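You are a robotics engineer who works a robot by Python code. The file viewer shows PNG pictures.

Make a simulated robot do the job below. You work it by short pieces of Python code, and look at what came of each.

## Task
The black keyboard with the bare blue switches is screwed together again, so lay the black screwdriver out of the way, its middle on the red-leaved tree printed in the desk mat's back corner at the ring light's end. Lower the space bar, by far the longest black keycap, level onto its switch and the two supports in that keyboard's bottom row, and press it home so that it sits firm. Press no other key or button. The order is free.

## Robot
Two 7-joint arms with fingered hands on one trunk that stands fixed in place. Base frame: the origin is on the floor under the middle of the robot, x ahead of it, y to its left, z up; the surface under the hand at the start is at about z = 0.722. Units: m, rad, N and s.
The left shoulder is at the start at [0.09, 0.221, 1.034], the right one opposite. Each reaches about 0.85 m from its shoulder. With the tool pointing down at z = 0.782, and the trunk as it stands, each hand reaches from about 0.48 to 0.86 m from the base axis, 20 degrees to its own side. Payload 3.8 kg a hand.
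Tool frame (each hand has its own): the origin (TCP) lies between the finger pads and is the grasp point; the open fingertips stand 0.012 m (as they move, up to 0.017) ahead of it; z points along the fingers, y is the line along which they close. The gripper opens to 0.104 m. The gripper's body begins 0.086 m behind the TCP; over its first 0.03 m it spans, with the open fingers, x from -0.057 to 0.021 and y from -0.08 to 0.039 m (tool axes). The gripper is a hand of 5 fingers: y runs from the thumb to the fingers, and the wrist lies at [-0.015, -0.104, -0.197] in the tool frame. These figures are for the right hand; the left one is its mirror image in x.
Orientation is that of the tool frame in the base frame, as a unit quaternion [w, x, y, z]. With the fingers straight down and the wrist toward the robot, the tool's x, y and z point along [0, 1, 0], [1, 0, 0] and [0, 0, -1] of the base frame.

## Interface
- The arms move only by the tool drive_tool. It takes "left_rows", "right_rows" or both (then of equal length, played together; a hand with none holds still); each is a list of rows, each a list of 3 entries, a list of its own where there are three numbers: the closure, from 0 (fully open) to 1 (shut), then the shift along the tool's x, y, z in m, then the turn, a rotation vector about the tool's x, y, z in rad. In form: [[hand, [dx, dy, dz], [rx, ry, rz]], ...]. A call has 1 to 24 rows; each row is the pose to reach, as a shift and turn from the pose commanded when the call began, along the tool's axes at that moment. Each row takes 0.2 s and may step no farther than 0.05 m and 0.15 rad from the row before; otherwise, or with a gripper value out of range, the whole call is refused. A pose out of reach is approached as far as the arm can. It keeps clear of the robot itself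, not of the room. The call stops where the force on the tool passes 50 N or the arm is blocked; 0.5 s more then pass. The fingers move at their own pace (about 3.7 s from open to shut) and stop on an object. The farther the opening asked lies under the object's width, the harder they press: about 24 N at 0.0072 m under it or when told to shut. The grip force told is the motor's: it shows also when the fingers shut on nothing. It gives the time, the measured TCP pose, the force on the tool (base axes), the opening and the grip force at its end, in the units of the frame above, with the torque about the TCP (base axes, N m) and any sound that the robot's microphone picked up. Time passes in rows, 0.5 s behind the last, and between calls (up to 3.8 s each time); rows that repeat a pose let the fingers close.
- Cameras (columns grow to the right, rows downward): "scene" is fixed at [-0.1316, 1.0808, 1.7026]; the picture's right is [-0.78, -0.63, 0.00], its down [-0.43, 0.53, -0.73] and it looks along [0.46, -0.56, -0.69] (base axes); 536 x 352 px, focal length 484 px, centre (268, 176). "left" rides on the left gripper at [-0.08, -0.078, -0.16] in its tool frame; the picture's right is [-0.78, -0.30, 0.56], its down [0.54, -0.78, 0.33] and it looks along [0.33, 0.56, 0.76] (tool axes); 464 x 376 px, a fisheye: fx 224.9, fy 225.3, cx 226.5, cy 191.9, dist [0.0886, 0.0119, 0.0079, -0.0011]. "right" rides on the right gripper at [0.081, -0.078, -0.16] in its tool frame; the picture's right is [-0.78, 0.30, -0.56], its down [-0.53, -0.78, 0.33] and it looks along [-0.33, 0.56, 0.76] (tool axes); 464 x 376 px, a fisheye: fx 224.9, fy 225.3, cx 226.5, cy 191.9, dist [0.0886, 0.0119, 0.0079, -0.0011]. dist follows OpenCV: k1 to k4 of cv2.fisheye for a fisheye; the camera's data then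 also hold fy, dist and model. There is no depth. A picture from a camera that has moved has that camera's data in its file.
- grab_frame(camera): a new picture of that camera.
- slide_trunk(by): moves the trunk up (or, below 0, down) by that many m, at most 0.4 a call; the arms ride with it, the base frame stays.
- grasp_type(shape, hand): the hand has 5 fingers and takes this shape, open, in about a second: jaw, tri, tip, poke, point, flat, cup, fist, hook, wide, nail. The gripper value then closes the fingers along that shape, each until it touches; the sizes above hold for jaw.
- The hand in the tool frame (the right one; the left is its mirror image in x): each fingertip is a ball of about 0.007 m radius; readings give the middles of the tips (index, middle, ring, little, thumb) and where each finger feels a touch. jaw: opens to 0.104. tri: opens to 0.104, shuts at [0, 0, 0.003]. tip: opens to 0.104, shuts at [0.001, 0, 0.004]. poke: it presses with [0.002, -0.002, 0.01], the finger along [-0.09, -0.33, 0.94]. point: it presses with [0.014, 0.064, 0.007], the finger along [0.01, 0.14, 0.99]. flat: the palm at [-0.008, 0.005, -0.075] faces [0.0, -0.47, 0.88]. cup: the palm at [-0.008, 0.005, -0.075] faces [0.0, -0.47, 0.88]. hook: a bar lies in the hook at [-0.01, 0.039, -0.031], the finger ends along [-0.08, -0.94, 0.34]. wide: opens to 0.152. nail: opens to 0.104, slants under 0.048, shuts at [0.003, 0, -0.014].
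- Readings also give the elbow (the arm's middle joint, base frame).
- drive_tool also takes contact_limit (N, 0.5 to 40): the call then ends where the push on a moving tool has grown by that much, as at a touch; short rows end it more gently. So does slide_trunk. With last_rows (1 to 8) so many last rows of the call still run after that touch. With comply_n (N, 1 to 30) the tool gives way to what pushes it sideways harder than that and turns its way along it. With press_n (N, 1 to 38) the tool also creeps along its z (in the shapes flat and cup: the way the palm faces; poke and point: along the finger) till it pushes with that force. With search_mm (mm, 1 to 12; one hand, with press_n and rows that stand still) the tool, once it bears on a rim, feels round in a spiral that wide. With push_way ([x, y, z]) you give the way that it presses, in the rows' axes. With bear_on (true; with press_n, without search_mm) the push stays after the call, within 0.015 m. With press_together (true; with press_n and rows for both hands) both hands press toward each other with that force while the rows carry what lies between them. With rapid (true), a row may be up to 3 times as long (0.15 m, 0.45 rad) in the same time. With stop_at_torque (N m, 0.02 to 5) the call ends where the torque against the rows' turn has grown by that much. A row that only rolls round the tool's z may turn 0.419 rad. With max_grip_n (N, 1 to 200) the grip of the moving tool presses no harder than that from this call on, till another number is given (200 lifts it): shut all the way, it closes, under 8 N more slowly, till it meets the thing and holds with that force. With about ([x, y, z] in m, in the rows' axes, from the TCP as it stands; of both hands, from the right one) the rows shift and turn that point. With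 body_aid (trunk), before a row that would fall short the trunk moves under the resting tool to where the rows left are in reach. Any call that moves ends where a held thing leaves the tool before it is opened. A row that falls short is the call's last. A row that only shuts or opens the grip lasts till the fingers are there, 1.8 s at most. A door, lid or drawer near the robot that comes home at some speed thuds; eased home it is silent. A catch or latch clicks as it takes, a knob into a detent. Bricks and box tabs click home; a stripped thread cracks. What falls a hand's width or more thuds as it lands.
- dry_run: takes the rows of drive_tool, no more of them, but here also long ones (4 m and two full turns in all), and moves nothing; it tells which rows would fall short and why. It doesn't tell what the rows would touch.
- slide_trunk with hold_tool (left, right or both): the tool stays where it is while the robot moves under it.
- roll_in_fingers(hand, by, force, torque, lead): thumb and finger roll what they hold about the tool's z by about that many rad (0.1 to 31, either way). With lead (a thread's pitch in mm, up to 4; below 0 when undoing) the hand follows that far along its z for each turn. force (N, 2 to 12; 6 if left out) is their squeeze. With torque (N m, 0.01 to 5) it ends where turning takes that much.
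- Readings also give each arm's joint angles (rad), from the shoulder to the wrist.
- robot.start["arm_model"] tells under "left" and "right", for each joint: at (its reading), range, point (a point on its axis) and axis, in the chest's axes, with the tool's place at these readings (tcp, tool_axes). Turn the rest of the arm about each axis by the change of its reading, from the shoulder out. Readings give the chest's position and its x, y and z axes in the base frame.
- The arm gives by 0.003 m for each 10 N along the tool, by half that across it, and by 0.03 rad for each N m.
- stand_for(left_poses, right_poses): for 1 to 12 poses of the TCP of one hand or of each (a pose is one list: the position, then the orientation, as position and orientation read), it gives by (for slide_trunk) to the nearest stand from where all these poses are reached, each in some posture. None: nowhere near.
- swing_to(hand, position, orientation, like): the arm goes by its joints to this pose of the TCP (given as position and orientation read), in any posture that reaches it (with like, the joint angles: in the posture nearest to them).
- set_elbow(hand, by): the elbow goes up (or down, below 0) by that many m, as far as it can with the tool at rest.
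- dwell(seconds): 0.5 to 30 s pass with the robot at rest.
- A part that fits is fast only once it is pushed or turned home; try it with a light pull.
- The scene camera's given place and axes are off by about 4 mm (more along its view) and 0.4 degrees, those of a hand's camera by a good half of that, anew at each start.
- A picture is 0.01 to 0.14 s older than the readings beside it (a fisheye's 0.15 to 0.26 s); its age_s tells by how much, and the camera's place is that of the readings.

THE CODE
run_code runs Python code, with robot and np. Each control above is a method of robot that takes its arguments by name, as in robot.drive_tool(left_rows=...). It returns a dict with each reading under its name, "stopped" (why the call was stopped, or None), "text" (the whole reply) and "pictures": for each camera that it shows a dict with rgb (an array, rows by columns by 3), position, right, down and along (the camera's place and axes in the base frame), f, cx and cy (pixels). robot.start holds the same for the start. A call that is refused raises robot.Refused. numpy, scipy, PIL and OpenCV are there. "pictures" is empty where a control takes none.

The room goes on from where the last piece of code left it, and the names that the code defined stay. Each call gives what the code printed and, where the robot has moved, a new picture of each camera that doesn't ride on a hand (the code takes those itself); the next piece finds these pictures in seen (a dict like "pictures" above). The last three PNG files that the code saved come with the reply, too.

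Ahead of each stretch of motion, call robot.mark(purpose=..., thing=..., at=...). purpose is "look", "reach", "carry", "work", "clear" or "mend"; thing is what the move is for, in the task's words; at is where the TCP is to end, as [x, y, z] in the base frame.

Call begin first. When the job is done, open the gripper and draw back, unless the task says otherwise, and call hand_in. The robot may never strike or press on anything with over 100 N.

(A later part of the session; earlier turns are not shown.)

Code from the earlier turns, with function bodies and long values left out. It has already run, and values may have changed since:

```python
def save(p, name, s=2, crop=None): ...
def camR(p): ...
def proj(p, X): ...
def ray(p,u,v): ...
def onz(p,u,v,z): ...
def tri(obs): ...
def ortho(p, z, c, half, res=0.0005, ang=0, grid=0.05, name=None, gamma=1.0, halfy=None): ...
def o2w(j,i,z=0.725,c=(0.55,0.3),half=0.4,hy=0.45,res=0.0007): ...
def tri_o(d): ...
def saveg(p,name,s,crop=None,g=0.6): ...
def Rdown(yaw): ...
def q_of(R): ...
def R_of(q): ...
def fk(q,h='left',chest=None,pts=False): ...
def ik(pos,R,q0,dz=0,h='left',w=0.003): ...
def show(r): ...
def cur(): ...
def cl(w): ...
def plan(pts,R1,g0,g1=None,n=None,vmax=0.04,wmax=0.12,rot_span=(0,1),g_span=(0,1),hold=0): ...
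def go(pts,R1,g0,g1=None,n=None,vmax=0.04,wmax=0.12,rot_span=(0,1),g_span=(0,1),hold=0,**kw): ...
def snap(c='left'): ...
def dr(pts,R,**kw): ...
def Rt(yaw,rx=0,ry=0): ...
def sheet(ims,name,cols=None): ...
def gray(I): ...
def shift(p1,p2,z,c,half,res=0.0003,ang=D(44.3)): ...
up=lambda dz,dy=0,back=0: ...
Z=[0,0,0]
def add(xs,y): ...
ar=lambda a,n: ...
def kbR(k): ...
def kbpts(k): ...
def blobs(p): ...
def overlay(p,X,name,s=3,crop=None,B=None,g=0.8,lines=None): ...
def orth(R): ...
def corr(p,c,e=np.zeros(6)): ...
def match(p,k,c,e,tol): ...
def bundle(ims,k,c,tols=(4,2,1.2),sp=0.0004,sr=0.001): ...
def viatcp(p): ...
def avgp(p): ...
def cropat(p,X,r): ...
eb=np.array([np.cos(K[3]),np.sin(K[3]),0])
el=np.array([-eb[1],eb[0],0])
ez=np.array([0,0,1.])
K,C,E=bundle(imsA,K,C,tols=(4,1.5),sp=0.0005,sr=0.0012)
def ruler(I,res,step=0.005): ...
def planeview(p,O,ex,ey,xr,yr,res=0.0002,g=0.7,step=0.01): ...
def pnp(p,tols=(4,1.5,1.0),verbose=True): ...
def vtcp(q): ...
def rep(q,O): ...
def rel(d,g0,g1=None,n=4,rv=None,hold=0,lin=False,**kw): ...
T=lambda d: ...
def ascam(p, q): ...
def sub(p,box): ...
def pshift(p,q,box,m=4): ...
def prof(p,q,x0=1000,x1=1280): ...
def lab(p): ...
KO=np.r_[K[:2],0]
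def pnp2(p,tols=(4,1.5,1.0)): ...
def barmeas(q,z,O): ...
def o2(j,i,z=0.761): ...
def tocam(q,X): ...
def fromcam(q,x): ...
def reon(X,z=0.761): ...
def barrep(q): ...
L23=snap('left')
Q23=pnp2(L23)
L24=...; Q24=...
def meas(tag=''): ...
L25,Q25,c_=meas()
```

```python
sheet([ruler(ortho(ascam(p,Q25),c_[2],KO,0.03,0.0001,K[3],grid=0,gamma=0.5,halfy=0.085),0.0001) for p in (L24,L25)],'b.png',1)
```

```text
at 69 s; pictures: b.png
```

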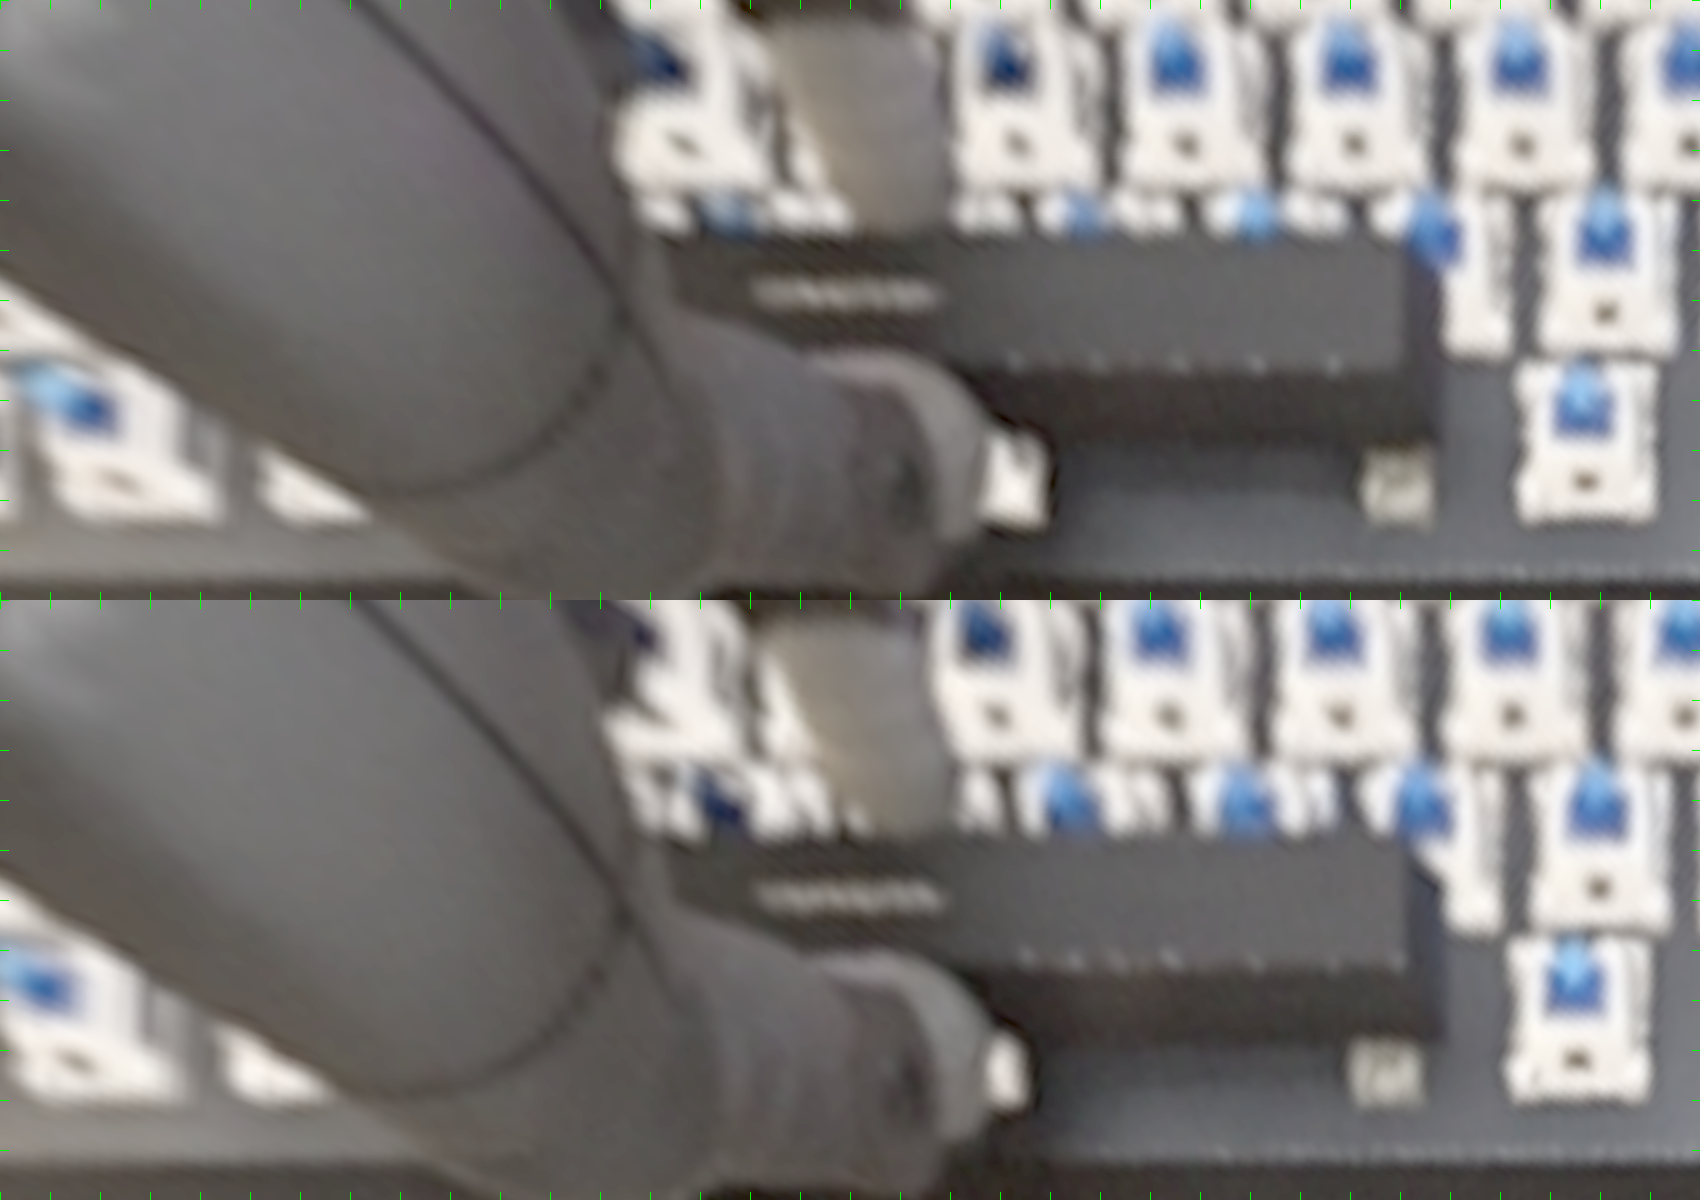

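```python
r=rel(-0.0003*el-0.0007*eb-0.0027*ez,1,n=3,hold=3,contact_limit=2.5)
print([l for l in r['text'].split('\n') if 'sound' in l or 'click' in l or 'hear' in l])
L26,Q26,c_=meas()
sheet([ruler(ortho(ascam(p,Q26),c_[2],KO,0.03,0.0001,K[3],grid=0,gamma=0.5,halfy=0.085),0.0001) for p in (L24,L26)],'b.png',1)
```

```text
t 70.7 stopped None pos [0.4031, 0.4454, 0.7895] yaw 44.83 z [ 0.152   0.1478 -0.9773] F [-0.5, -0.5, 1.3] T [-0.02, -0.01, 0.0] w 0.0152 gf 2.6
   q [-0.723, 1.185, 0.468, 2.318, 0.194, -1.271, 1.539] elbow [0.0014, 0.4977, 1.0296] tips [[-0.0012, 0.0121, 0.0027], [0.0077, -0.003, -0.051], [0.0256, -0.0054, -0.0591], [0.0361, -0.0084, -0.0654], [0.0001, -0.0152, 0.0027]]
    {'left_mean force': [0.04, -0.89, 0.3], 'left_touch': [[-0.0016, 0.0073, 0.0041], None, None, None, [-0.0001, -0.0096, 0.0056]], 'right_mean force': [0.15, 0.0, 0.09], "left joints allow a turn about the tool's z of": [4.363, -1.571]}
[]
pnp 40 rms 0.204 e [ 1.1349 -1.1273  0.7648  0.4432 -0.5515 -1.95  ]
vision: left -5.60 back 0.45 z 788.93 | reading: left -4.71 back -1.15 z 789.50 | yaw 44.98 lean(back) 12.20 lean(left) -0.03
label [767.5 348.1]
bar centre left 0.19 back 0.48 top z 787.79 | end back 0.33 z 787.81
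at 71 s; pictures: scene, b.png
```

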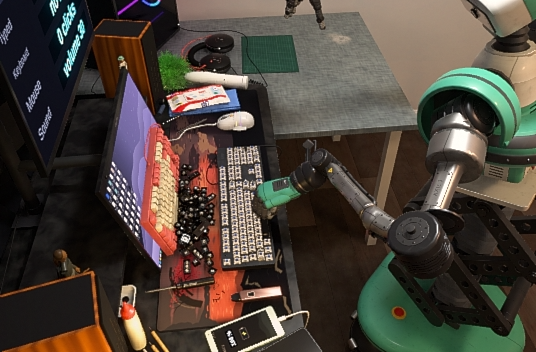

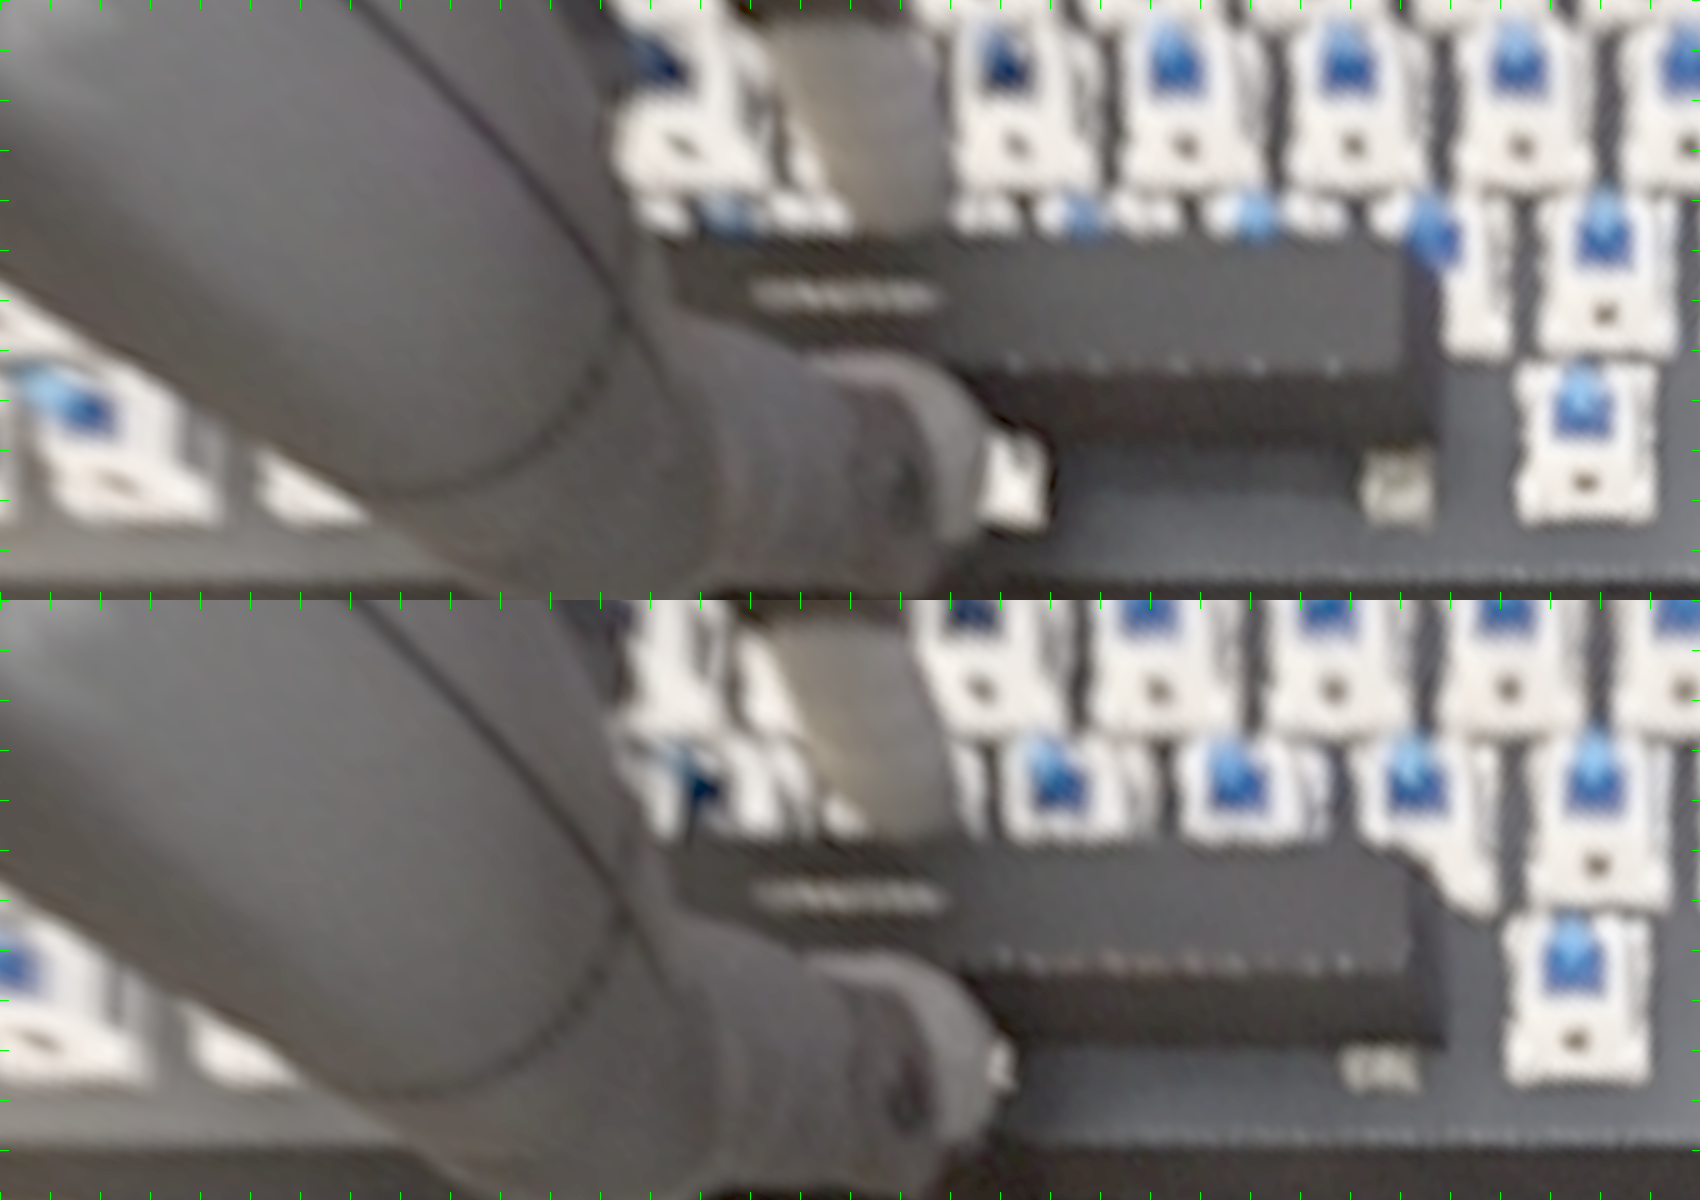

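```python
p0,R0=cur()
robot.mark(purpose='clear',thing='space bar',at=[float(v) for v in p0+0.03*ez+0.006*el])
o=-0.0004*el-0.0005*eb
rows=[[cl(0.021),T(o),Z],[cl(0.021),T(o+0.0005*ez),Z],[cl(0.021),T(o+0.002*ez),Z],[cl(0.021),T(o+0.007*ez),Z],[cl(0.021),T(o+0.016*ez),Z],[cl(0.021),T(o+0.026*ez+0.004*el),Z],[cl(0.021),T(0.03*ez+0.0065*el),Z]]
r=show(robot.drive_tool(left_rows=rows))
L27=snap('left'); Q27=pnp2(L27); rep(Q27,KO)
robot.mark(purpose='reach',thing='space bar',at=[float(K[0]),float(K[1]),0.80])
r=show(robot.grasp_type(shape='poke',hand='left'))
L28=snap('left'); Q28=pnp2(L28); rep(Q28,KO)
overlay(Q28,None,'a.png',6,(130,140,370,330),g=0.7)
sheet([ruler(ortho(q,z,KO,0.025,0.0001,K[3],grid=0,gamma=0.5,halfy=0.085),0.0001) for q,z in ((Q27,0.790),(Q28,0.790))],'b.png',1)
```

```text
t 73.2 stopped None pos [0.3995, 0.4494, 0.8183] yaw 44.98 z [ 0.1517  0.148  -0.9773] F [0.0, 0.6, -0.2] T [0.0, 0.01, 0.01] w 0.0214 gf 0.0
   q [-0.759, 1.129, 0.607, 2.375, 0.269, -1.311, 1.438] elbow [-0.0107, 0.4928, 1.026] tips [[0.0004, 0.0169, 0.0051], [0.0079, -0.0028, -0.0477], [0.0254, -0.0068, -0.0557], [0.0359, -0.0073, -0.0619], [0.0001, -0.0181, 0.0029]]
    {"left joints allow a turn about the tool's z of": [4.363, -1.396]}
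pnp 40 rms 0.187 e [ 0.2705  0.1244  0.2772  0.3036 -0.5914 -1.7468]
vision: left 0.08 back -0.32 z 818.07 | reading: left 0.66 back -0.89 z 818.30 | yaw 44.97 lean(back) 12.16 lean(left) -0.01
t 74.8 stopped None pos [0.3995, 0.4494, 0.8184] yaw 44.92 z [ 0.1501  0.1488 -0.9774] F [-0.1, 0.0, -0.5] T [0.0, -0.03, 0.03] w 0.0001 gf 0.0
   q [-0.757, 1.131, 0.606, 2.375, 0.267, -1.311, 1.44] elbow [-0.0107, 0.4928, 1.026] tips [[-0.0026, 0.0044, 0.0045], [0.0093, -0.004, -0.0453], [0.0255, -0.0073, -0.0497], [0.0376, -0.0085, -0.0564], [-0.0109, 0.0006, -0.0384]]
pnp 40 rms 0.181 e [ 0.2162 -0.3579 -0.1627  0.344  -0.069  -1.5594]
vision: left -0.38 back -0.20 z 818.62 | reading: left 0.66 back -0.89 z 818.40 | yaw 44.99 lean(back) 12.20 lean(left) -0.02
at 75 s; pictures: scene, a.png, b.png
```

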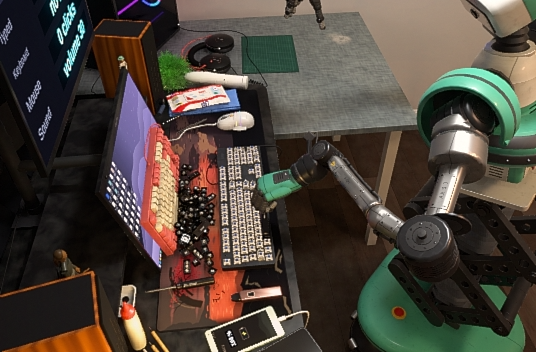

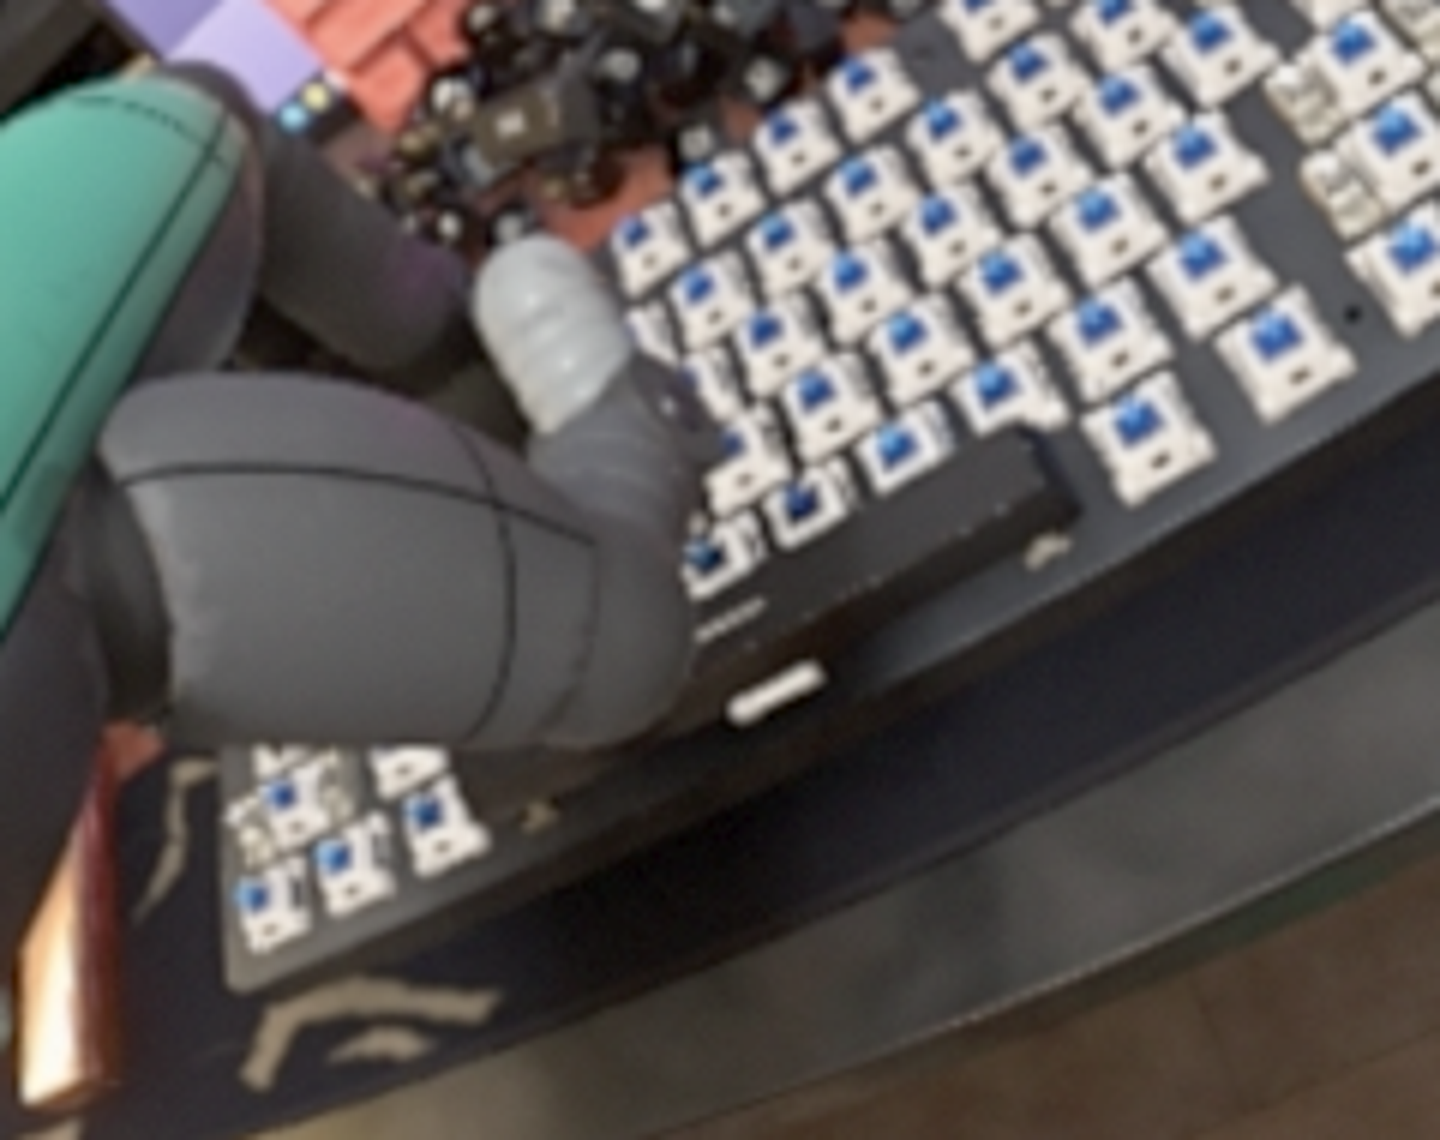

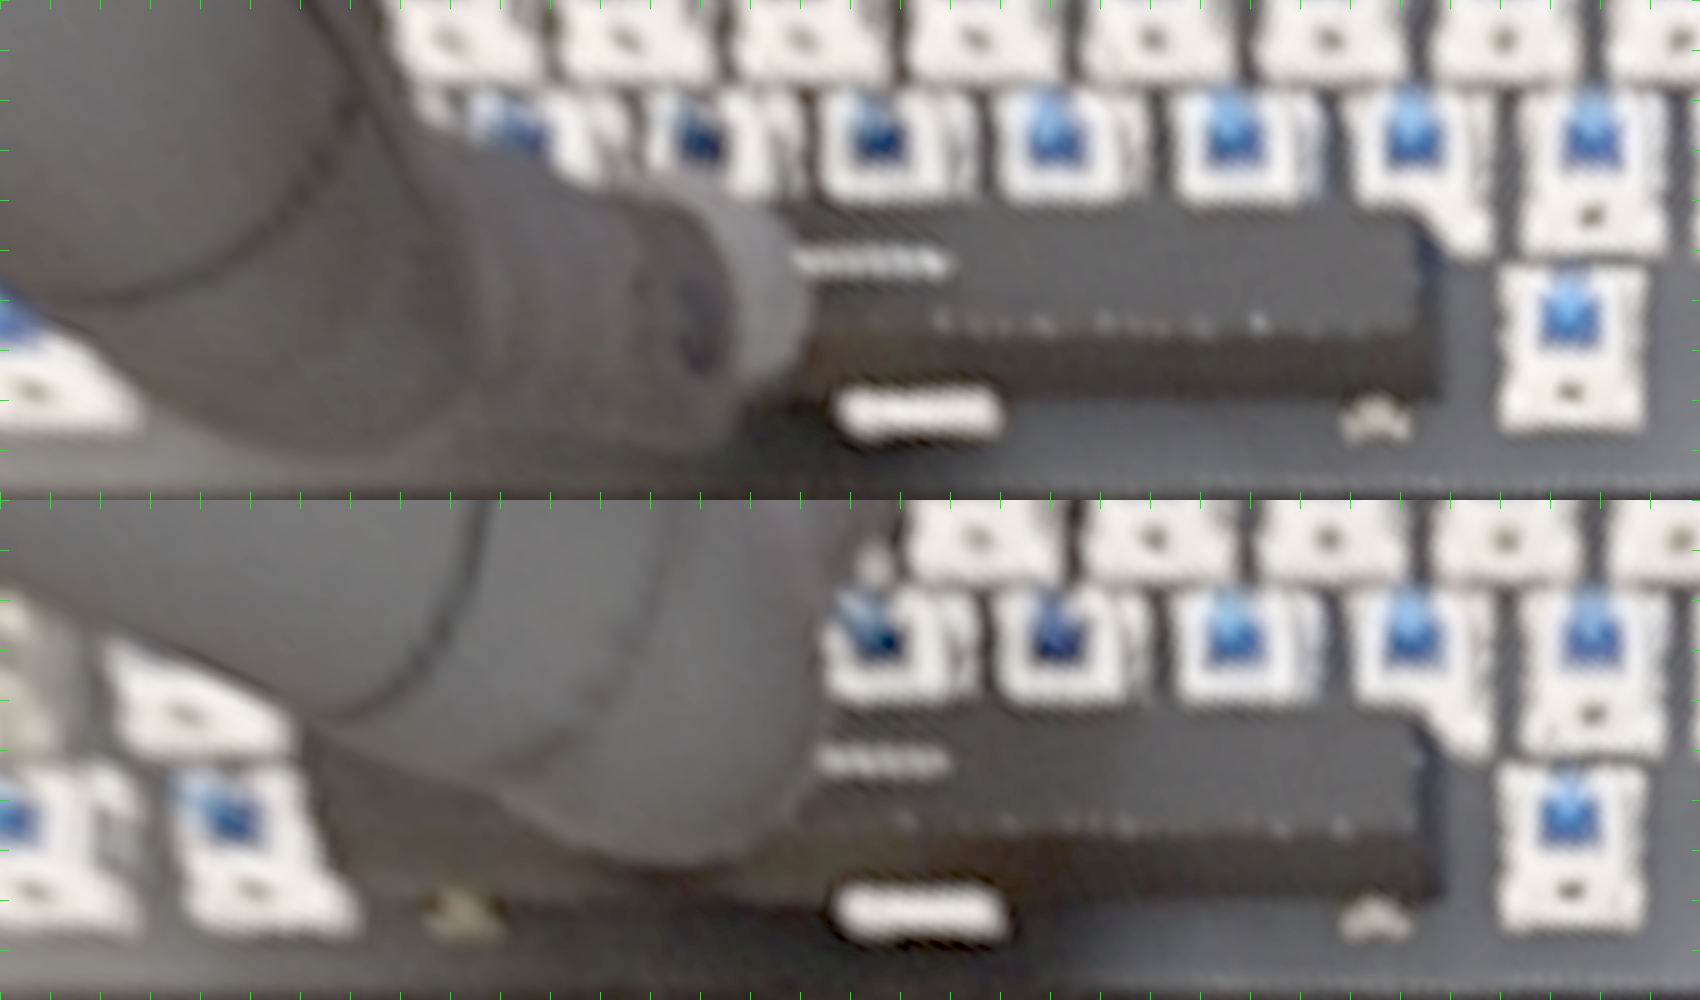

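```python
robot.mark(purpose='reach',thing='space bar',at=[float(v) for v in KO+0.003*el-0.005*eb+0.802*ez])
r=rel(0.003*el-0.0047*eb-0.016*ez,0,n=4,max_grip_n=200)
L29=snap('left'); Q29=pnp2(L29); rep(Q29,KO)
pv,Rv=vtcp(Q29); t=pv+Rv@np.array(r['left_fingertips'][0])-KO; print('tip',t@el,t@eb,t[2])
```

```text
t 76.1 stopped None pos [0.3943, 0.448, 0.8041] yaw 44.93 z [ 0.1526  0.1498 -0.9769] F [0.7, 0.3, 0.7] T [-0.02, 0.02, -0.02] w 0.0001 gf 0.0
   q [-0.77, 1.115, 0.564, 2.368, 0.216, -1.285, 1.464] elbow [-0.0157, 0.4905, 1.0253] tips [[-0.001, 0.001, 0.0029], [0.0089, -0.0032, -0.0468], [0.0254, -0.0067, -0.0556], [0.0366, -0.0076, -0.0619], [-0.0053, -0.0028, -0.0412]]
    {"left joints allow a turn about the tool's z of": [4.363, -1.571]}
pnp 40 rms 0.22 e [ 0.4406 -0.6197  0.8111  0.1697 -0.6688 -1.6863]
vision: left 3.27 back -4.56 z 803.55 | reading: left 3.33 back -5.57 z 804.10 | yaw 45.03 lean(back) 12.26 lean(left) 0.00
tip 0.0022741496279805452 -0.0029574888186427667 0.8009330696982722
at 76 s; pictures: scene
```

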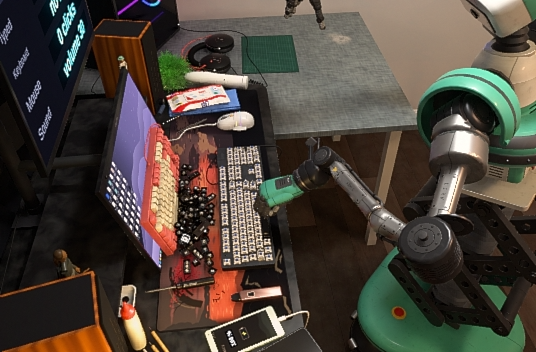

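```python
robot.mark(purpose='work',thing='space bar',at=[float(v) for v in KO+0.0013*el-0.002*eb+0.791*ez])
r=rel(-0.0019*el+0.0026*eb-0.006*ez,0,n=3,contact_limit=3)
_,R0=cur()
r=show(robot.drive_tool(left_rows=[[0,Z,Z]]*10,press_n=15,push_way=T(-ez)))
print(r['text'])
L30=snap('left'); Q30=pnp2(L30); rep(Q30,KO)
sheet([ruler(ortho(q,z,KO,0.025,0.0001,K[3],grid=0,gamma=0.5,halfy=0.085),0.0001) for q,z in ((Q29,0.788),(Q30,0.783))],'b.png',1)
```

```text
t 77.2 stopped None pos [0.3978, 0.4485, 0.7966] yaw 44.92 z [ 0.1501  0.1488 -0.9774] F [0.0, -0.5, -0.6] T [0.0, -0.02, -0.02] w 0.0001 gf 0.0
   q [-0.752, 1.136, 0.532, 2.346, 0.208, -1.276, 1.487] elbow [-0.0094, 0.4917, 1.0256] tips [[-0.001, 0.001, 0.0029], [0.0089, -0.0032, -0.0468], [0.0254, -0.0067, -0.0556], [0.0366, -0.0076, -0.0619], [-0.0053, -0.0028, -0.0412]]
    {"left joints allow a turn about the tool's z of": [4.363, -1.571]}
t 79.4 stopped None pos [0.3975, 0.4484, 0.7927] yaw 45.05 z [ 0.1617  0.1567 -0.9743] F [-2.9, 2.7, 15.6] T [0.03, -0.1, 0.06] w 0.0001 gf 0.1
   q [-0.742, 1.143, 0.496, 2.332, 0.175, -1.264, 1.513] elbow [-0.0081, 0.4928, 1.0256] tips [[-0.001, 0.001, 0.0029], [0.0089, -0.0032, -0.0468], [0.0254, -0.0067, -0.0556], [0.0366, -0.0076, -0.0619], [-0.0053, -0.0028, -0.0412]]
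    {'left_mean force': [-2.09, 1.88, 12.54], 'left_touch': [[-0.0054, 0.0038, 0.0107], None, None, None, None], 'right_mean force': [0.01, -0.18, 0.07], "left joints allow a turn about the tool's z of": [0.873, -1.571], 'heard': 'snap, click'}
time: 79.4
left_position: [0.3975, 0.4484, 0.7927]
left_orientation: [0.045, 0.38, 0.918, 0.104]
left_contact_force: [-2.9, 2.7, 15.6]
left_mean force: [-2.09, 1.88, 12.54]
left_torque: [0.03, -0.1, 0.06]
left_gripper_width: 0.0001
left_grip_force: 0.1
left_shape: poke
left_fingertips: [[-0.001, 0.001, 0.0029], [0.0089, -0.0032, -0.0468], [0.0254, -0.0067, -0.0556], [0.0366, -0.0076, -0.0619], [-0.0053, -0.0028, -0.0412]]
left_touch: [[-0.0054, 0.0038, 0.0107], -, -, -, -]
left_joint angles: [-0.742, 1.143, 0.496, 2.332, 0.175, -1.264, 1.513]
left_elbow: [-0.0081, 0.4928, 1.0256]
right_position: [0.6002, 0.0184, 1.0946]
right_orientation: [0.0, 0.707, 0.707, 0.003]
right_contact_force: [0.1, 0.3, 0.4]
right_mean force: [0.01, -0.18, 0.07]
right_torque: [0.01, 0.02, 0.01]
right_gripper_width: 0.1039
right_grip_force: 0.1
right_shape: jaw
right_fingertips: [[0.0054, 0.0577, 0.0022], [-0.0114, 0.0586, 0.0041], [-0.0282, 0.0587, -0.0003], [-0.0425, 0.0564, -0.0185], [0.0011, -0.0597, 0.002]]
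right_joint angles: [2.084, 0.272, -1.478, 1.354, -1.873, 1.506, -2.063]
right_elbow: [0.3368, -0.2707, 1.205]
left joints allow a turn about the tool's z of: [0.873, -1.571]
trunk travel left (down, up): [-0.192, 0.265]
chest position: [0.0231, -0.0008, 1.117]
chest axes: [[0.9832, 0.0002, -0.1824], [0.0, 1.0, 0.0008], [0.1824, -0.0008, 0.9832]]
heard: snap, click
pnp 40 rms 0.212 e [ 0.6768 -0.4882  0.3844  0.2002 -0.7761 -1.6922]
vision: left 0.65 back -0.98 z 792.20 | reading: left 1.36 back -3.01 z 792.70 | yaw 45.10 lean(back) 13.00 lean(left) -0.13
at 79 s; pictures: scene, b.png
```

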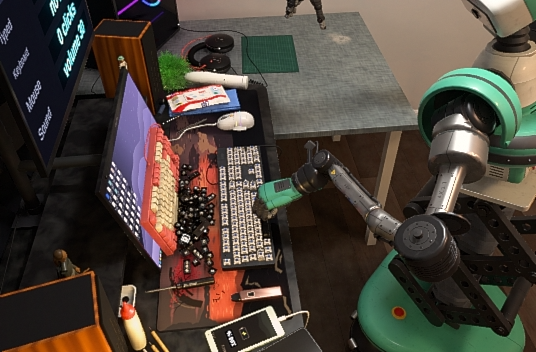

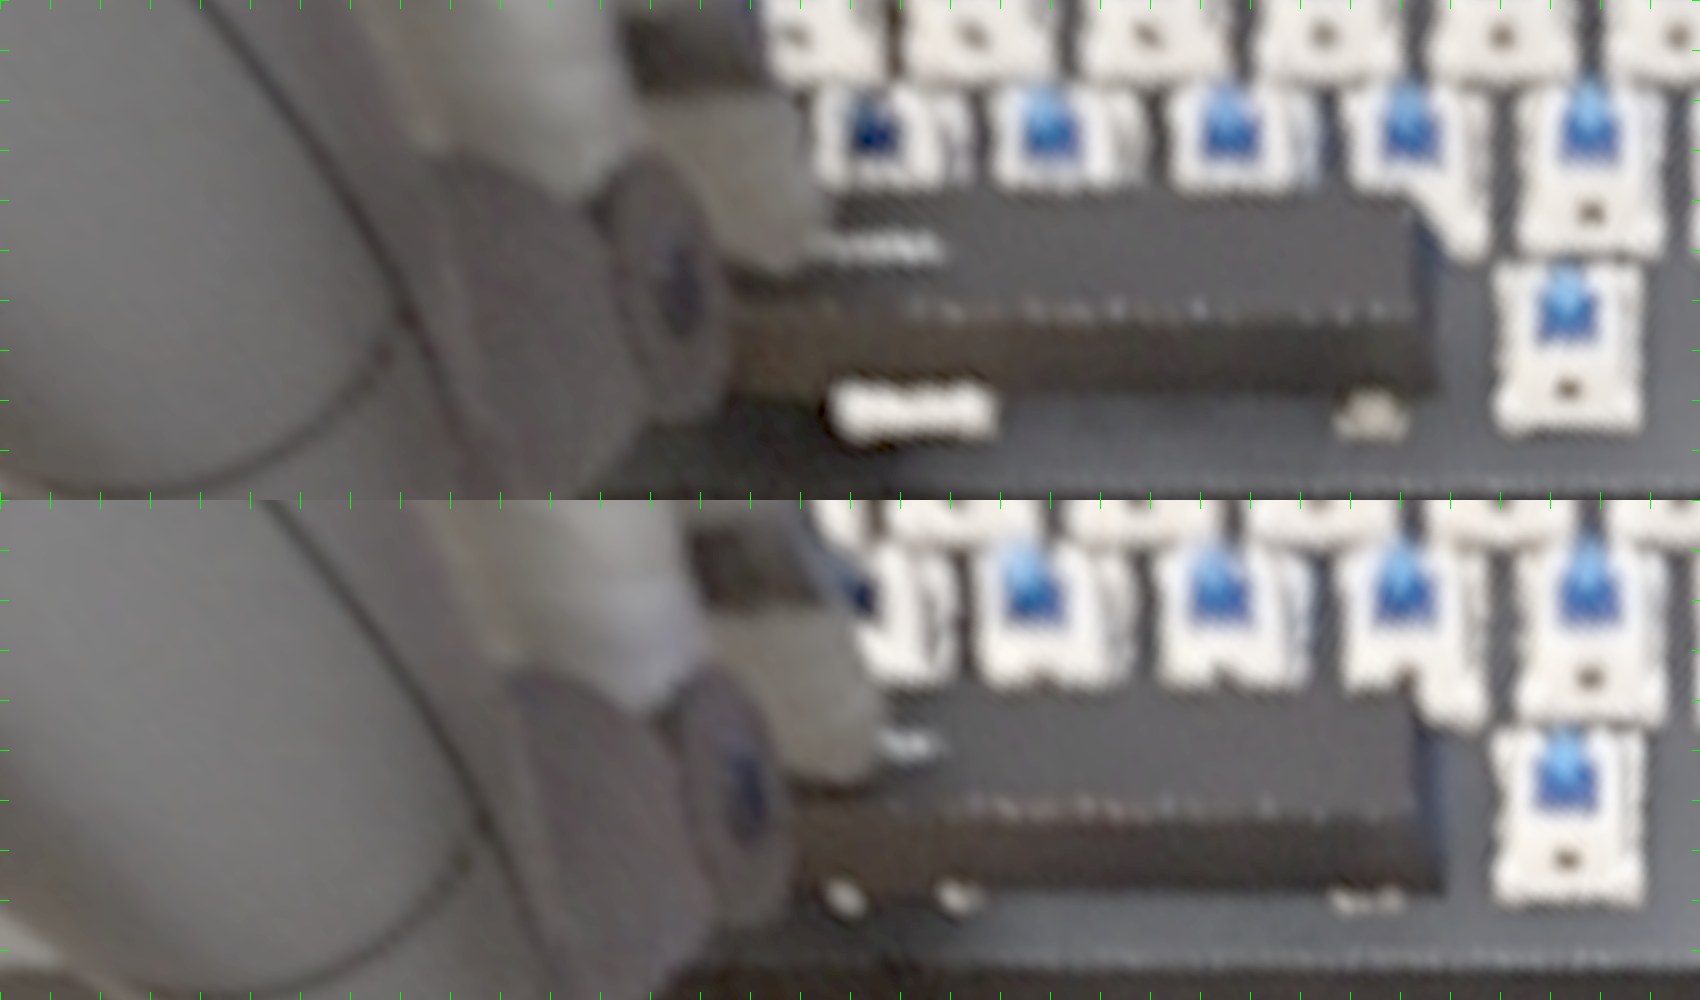

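```python
p0,R0=cur()
robot.mark(purpose='clear',thing='space bar',at=[float(v) for v in KO-0.0068*el+0.818*ez])
tg=KO-0.0062*el-0.0008*eb+0.8185*ez
off=0.004*ez  # the commanded pose lies deeper by the arm's give
rows=[[0,T(0.004*ez),Z],[0,T(0.011*ez),Z],[0,T(0.02*ez+0.3*(tg-p0)*[1,1,0]),Z],[0,T(0.027*ez+0.8*(tg-p0)*[1,1,0]),Z],[0,T(tg-p0+off),Z]]
r=show(robot.drive_tool(left_rows=rows))
L31=snap('left'); Q31=pnp2(L31); rep(Q31,KO)
sheet([ruler(ortho(q,z,KO,0.025,0.0001,K[3],grid=0,gamma=0.5,halfy=0.085),0.0001) for q,z in ((Q28,0.788),(Q31,0.788))],'b.png',1)
SC2=snap('scene'); saveg(SC2,'a.png',3,g=0.8)
```

```text
t 80.9 stopped None pos [0.4045, 0.4449, 0.8133] yaw 45.07 z [ 0.1505  0.1507 -0.977 ] F [-0.4, 0.6, 0.0] T [0.0, -0.04, 0.02] w 0.0001 gf 0.0
   q [-0.709, 1.152, 0.543, 2.361, 0.253, -1.321, 1.463] elbow [-0.0052, 0.4928, 1.0241] tips [[-0.0018, 0.0, 0.0027], [0.0089, -0.0032, -0.0468], [0.0254, -0.0067, -0.0556], [0.0366, -0.0076, -0.0619], [-0.0053, -0.0028, -0.0412]]
    {"left joints allow a turn about the tool's z of": [4.363, -1.396]}
pnp 40 rms 0.186 e [-0.2754 -1.0124  0.3277  0.1179 -0.578  -2.2804]
vision: left -7.09 back 0.28 z 813.75 | reading: left -6.06 back -0.51 z 813.30 | yaw 45.02 lean(back) 12.21 lean(left) -0.08
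at 81 s; pictures: scene, b.png, a.png
```

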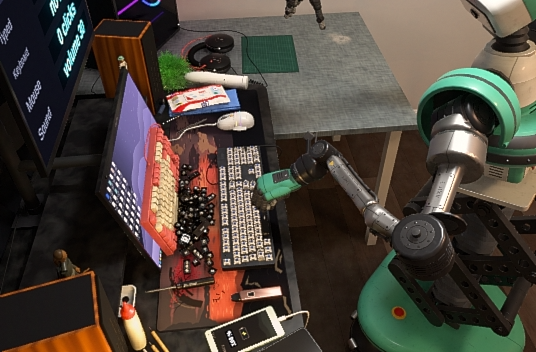

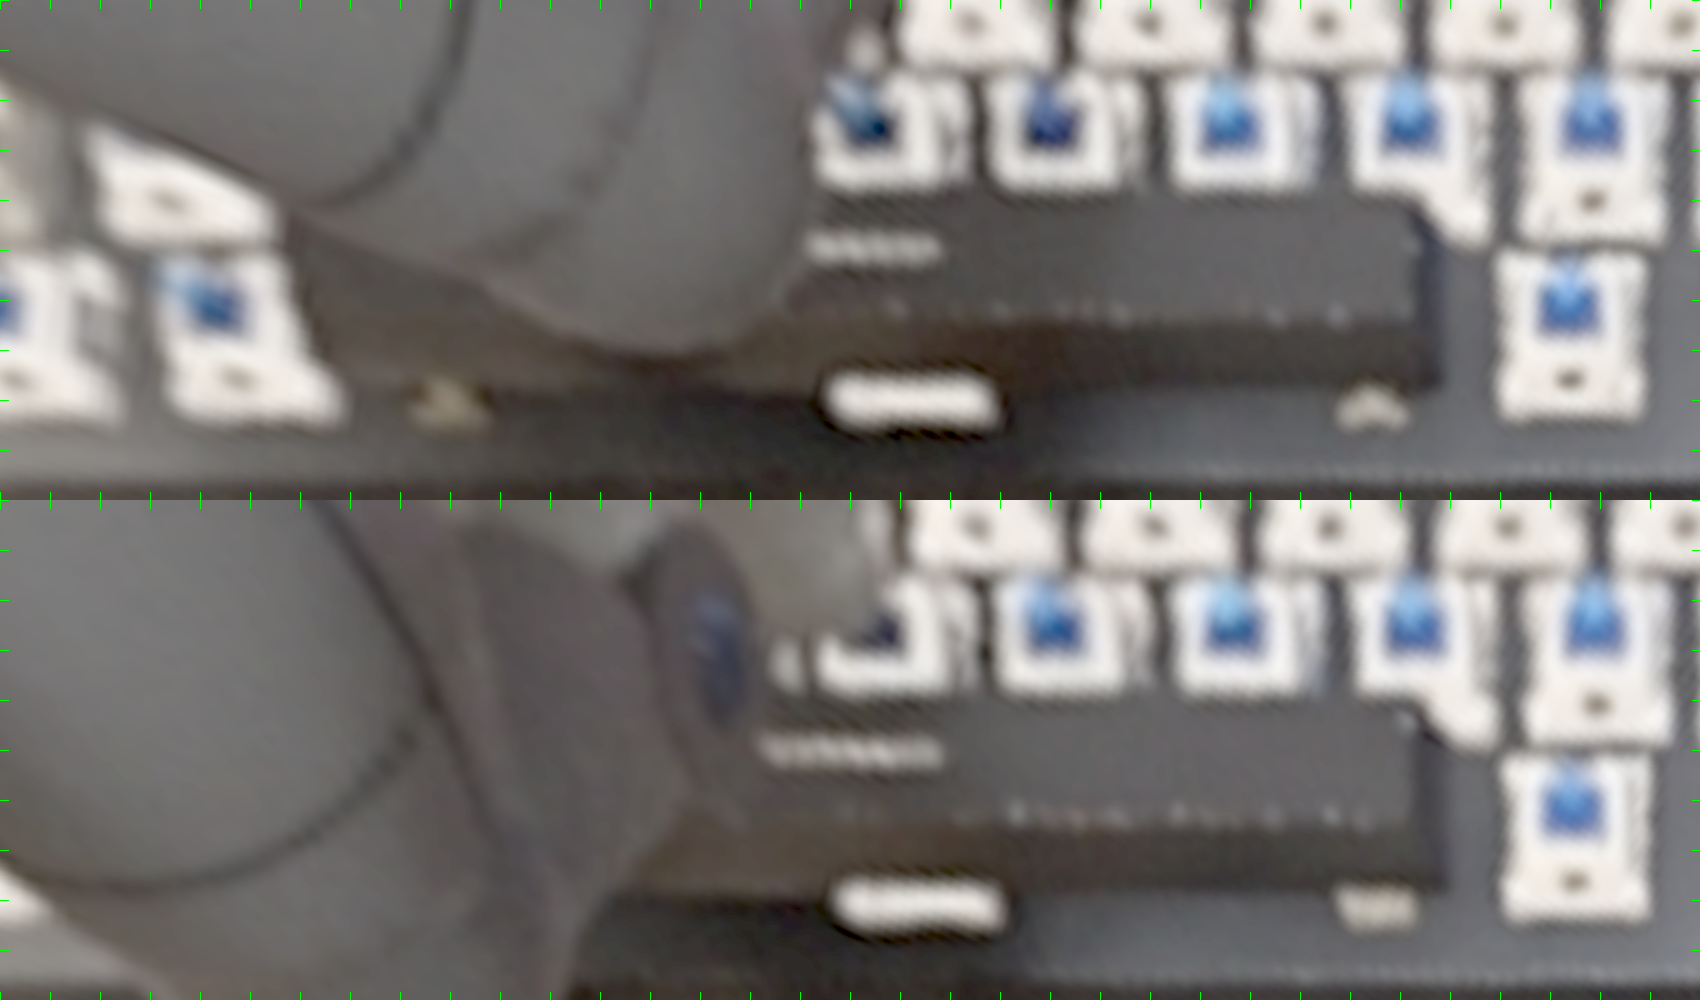

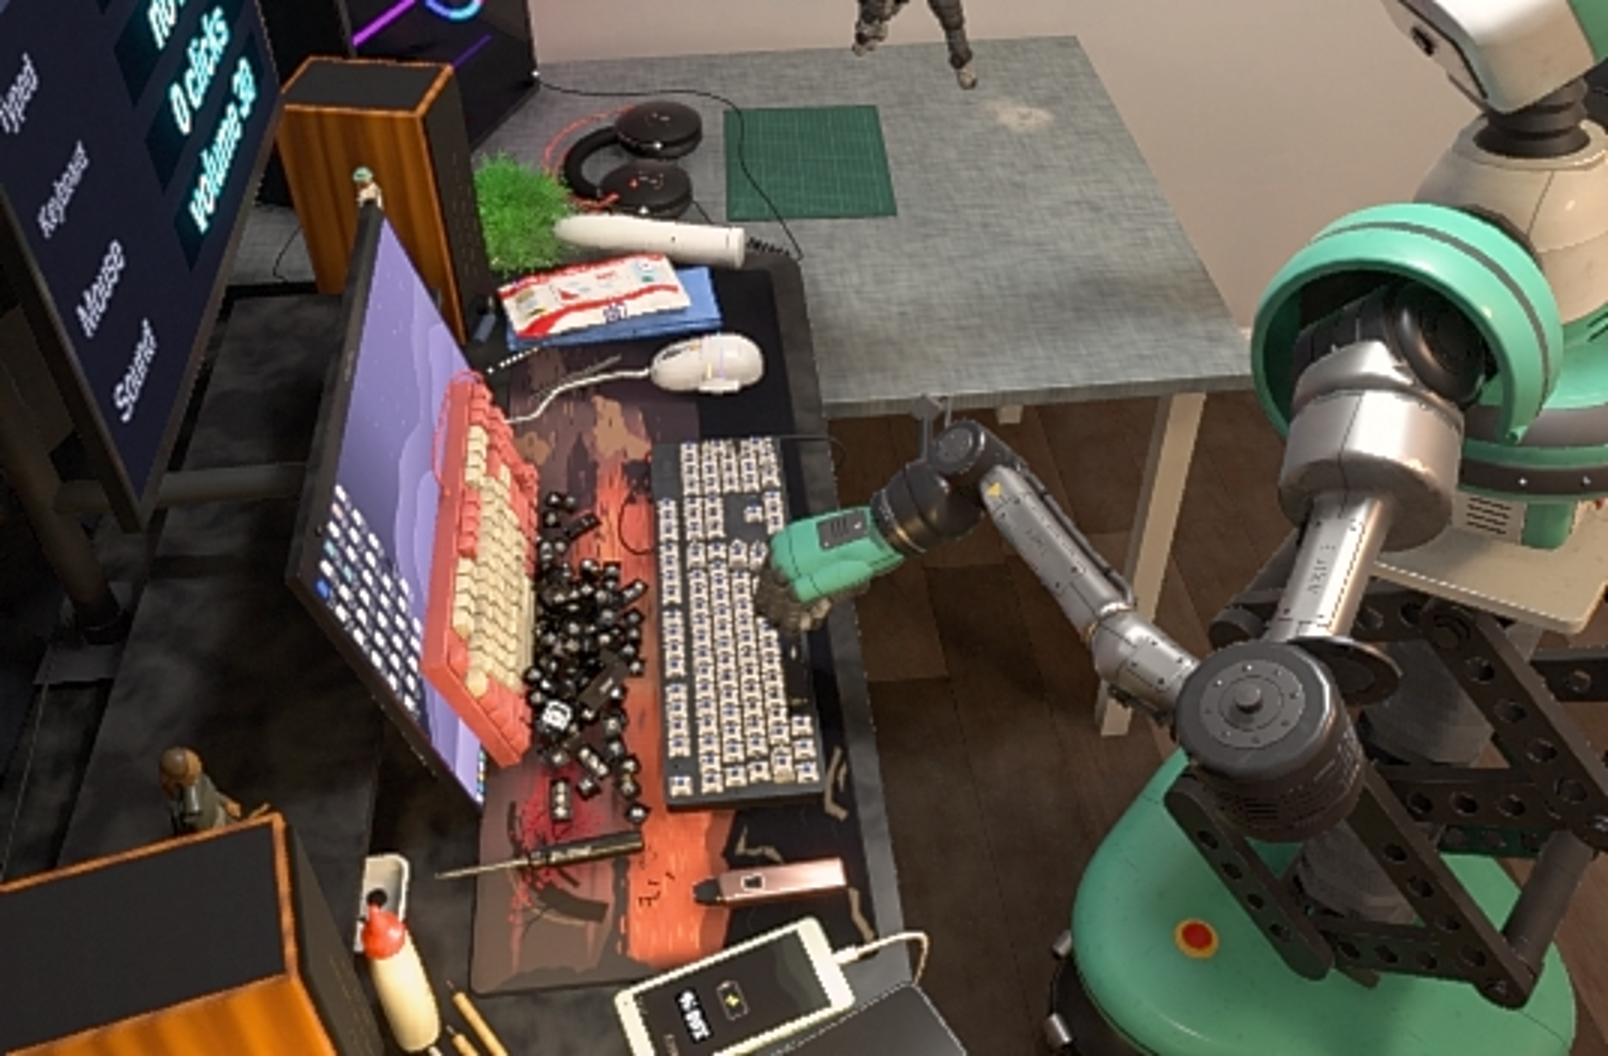

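```python
robot.mark(purpose='reach',thing='space bar',at=[float(v) for v in KO-0.007*el+0.789*ez])
r=show(robot.grasp_type(shape='tip',hand='left'))
_,R0=cur()
c22=cl(0.021)
rows=[[c22,Z,Z],[c22,Z,Z]]+[[c22,T(-s*0.0165*ez-s*0.0008*eb),Z] for s in (0.05,0.2,0.45,0.75,0.93,1)]
r=show(robot.drive_tool(left_rows=rows,contact_limit=2.5))
L32=snap('left'); Q32=pnp2(L32); rep(Q32,KO)
sheet([ruler(ortho(q,z,KO,0.035,0.0001,K[3],grid=0,gamma=0.5,halfy=0.085),0.0001) for q,z in ((Q32,0.788),)],'b.png',1)
```

```text
t 81.8 stopped None pos [0.4048, 0.445, 0.813] yaw 44.92 z [ 0.1501  0.1488 -0.9774] F [0.3, 0.2, 0.8] T [0.03, -0.01, -0.04] w 0.098 gf 0.0
   q [-0.709, 1.154, 0.543, 2.36, 0.253, -1.321, 1.463] elbow [-0.0052, 0.4928, 1.0241] tips [[-0.0003, 0.0563, 0.0028], [0.0089, -0.0032, -0.0468], [0.0254, -0.0067, -0.0556], [0.0366, -0.0076, -0.0619], [0.0001, -0.0566, 0.0021]]
t 85.0 stopped None pos [0.4045, 0.4447, 0.7975] yaw 44.97 z [ 0.1492  0.1469 -0.9778] F [-0.7, 0.5, 0.4] T [-0.01, 0.04, 0.01] w 0.0209 gf 0.0
   q [-0.719, 1.175, 0.494, 2.332, 0.215, -1.288, 1.515] elbow [-0.0002, 0.4965, 1.0289] tips [[0.0002, 0.0177, 0.004], [0.0083, -0.0044, -0.0476], [0.0254, -0.0067, -0.0556], [0.0363, -0.0077, -0.0616], [-0.0003, -0.018, 0.0028]]
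    {"left joints allow a turn about the tool's z of": [4.363, -0.349]}
pnp 40 rms 0.196 e [-0.5898 -1.3279 -1.437   1.8087 -0.6204 -3.4396]
vision: left -6.30 back -0.11 z 799.49 | reading: left -6.20 back -0.65 z 797.50 | yaw 45.03 lean(back) 12.23 lean(left) -0.01
at 85 s; pictures: scene, b.png
```

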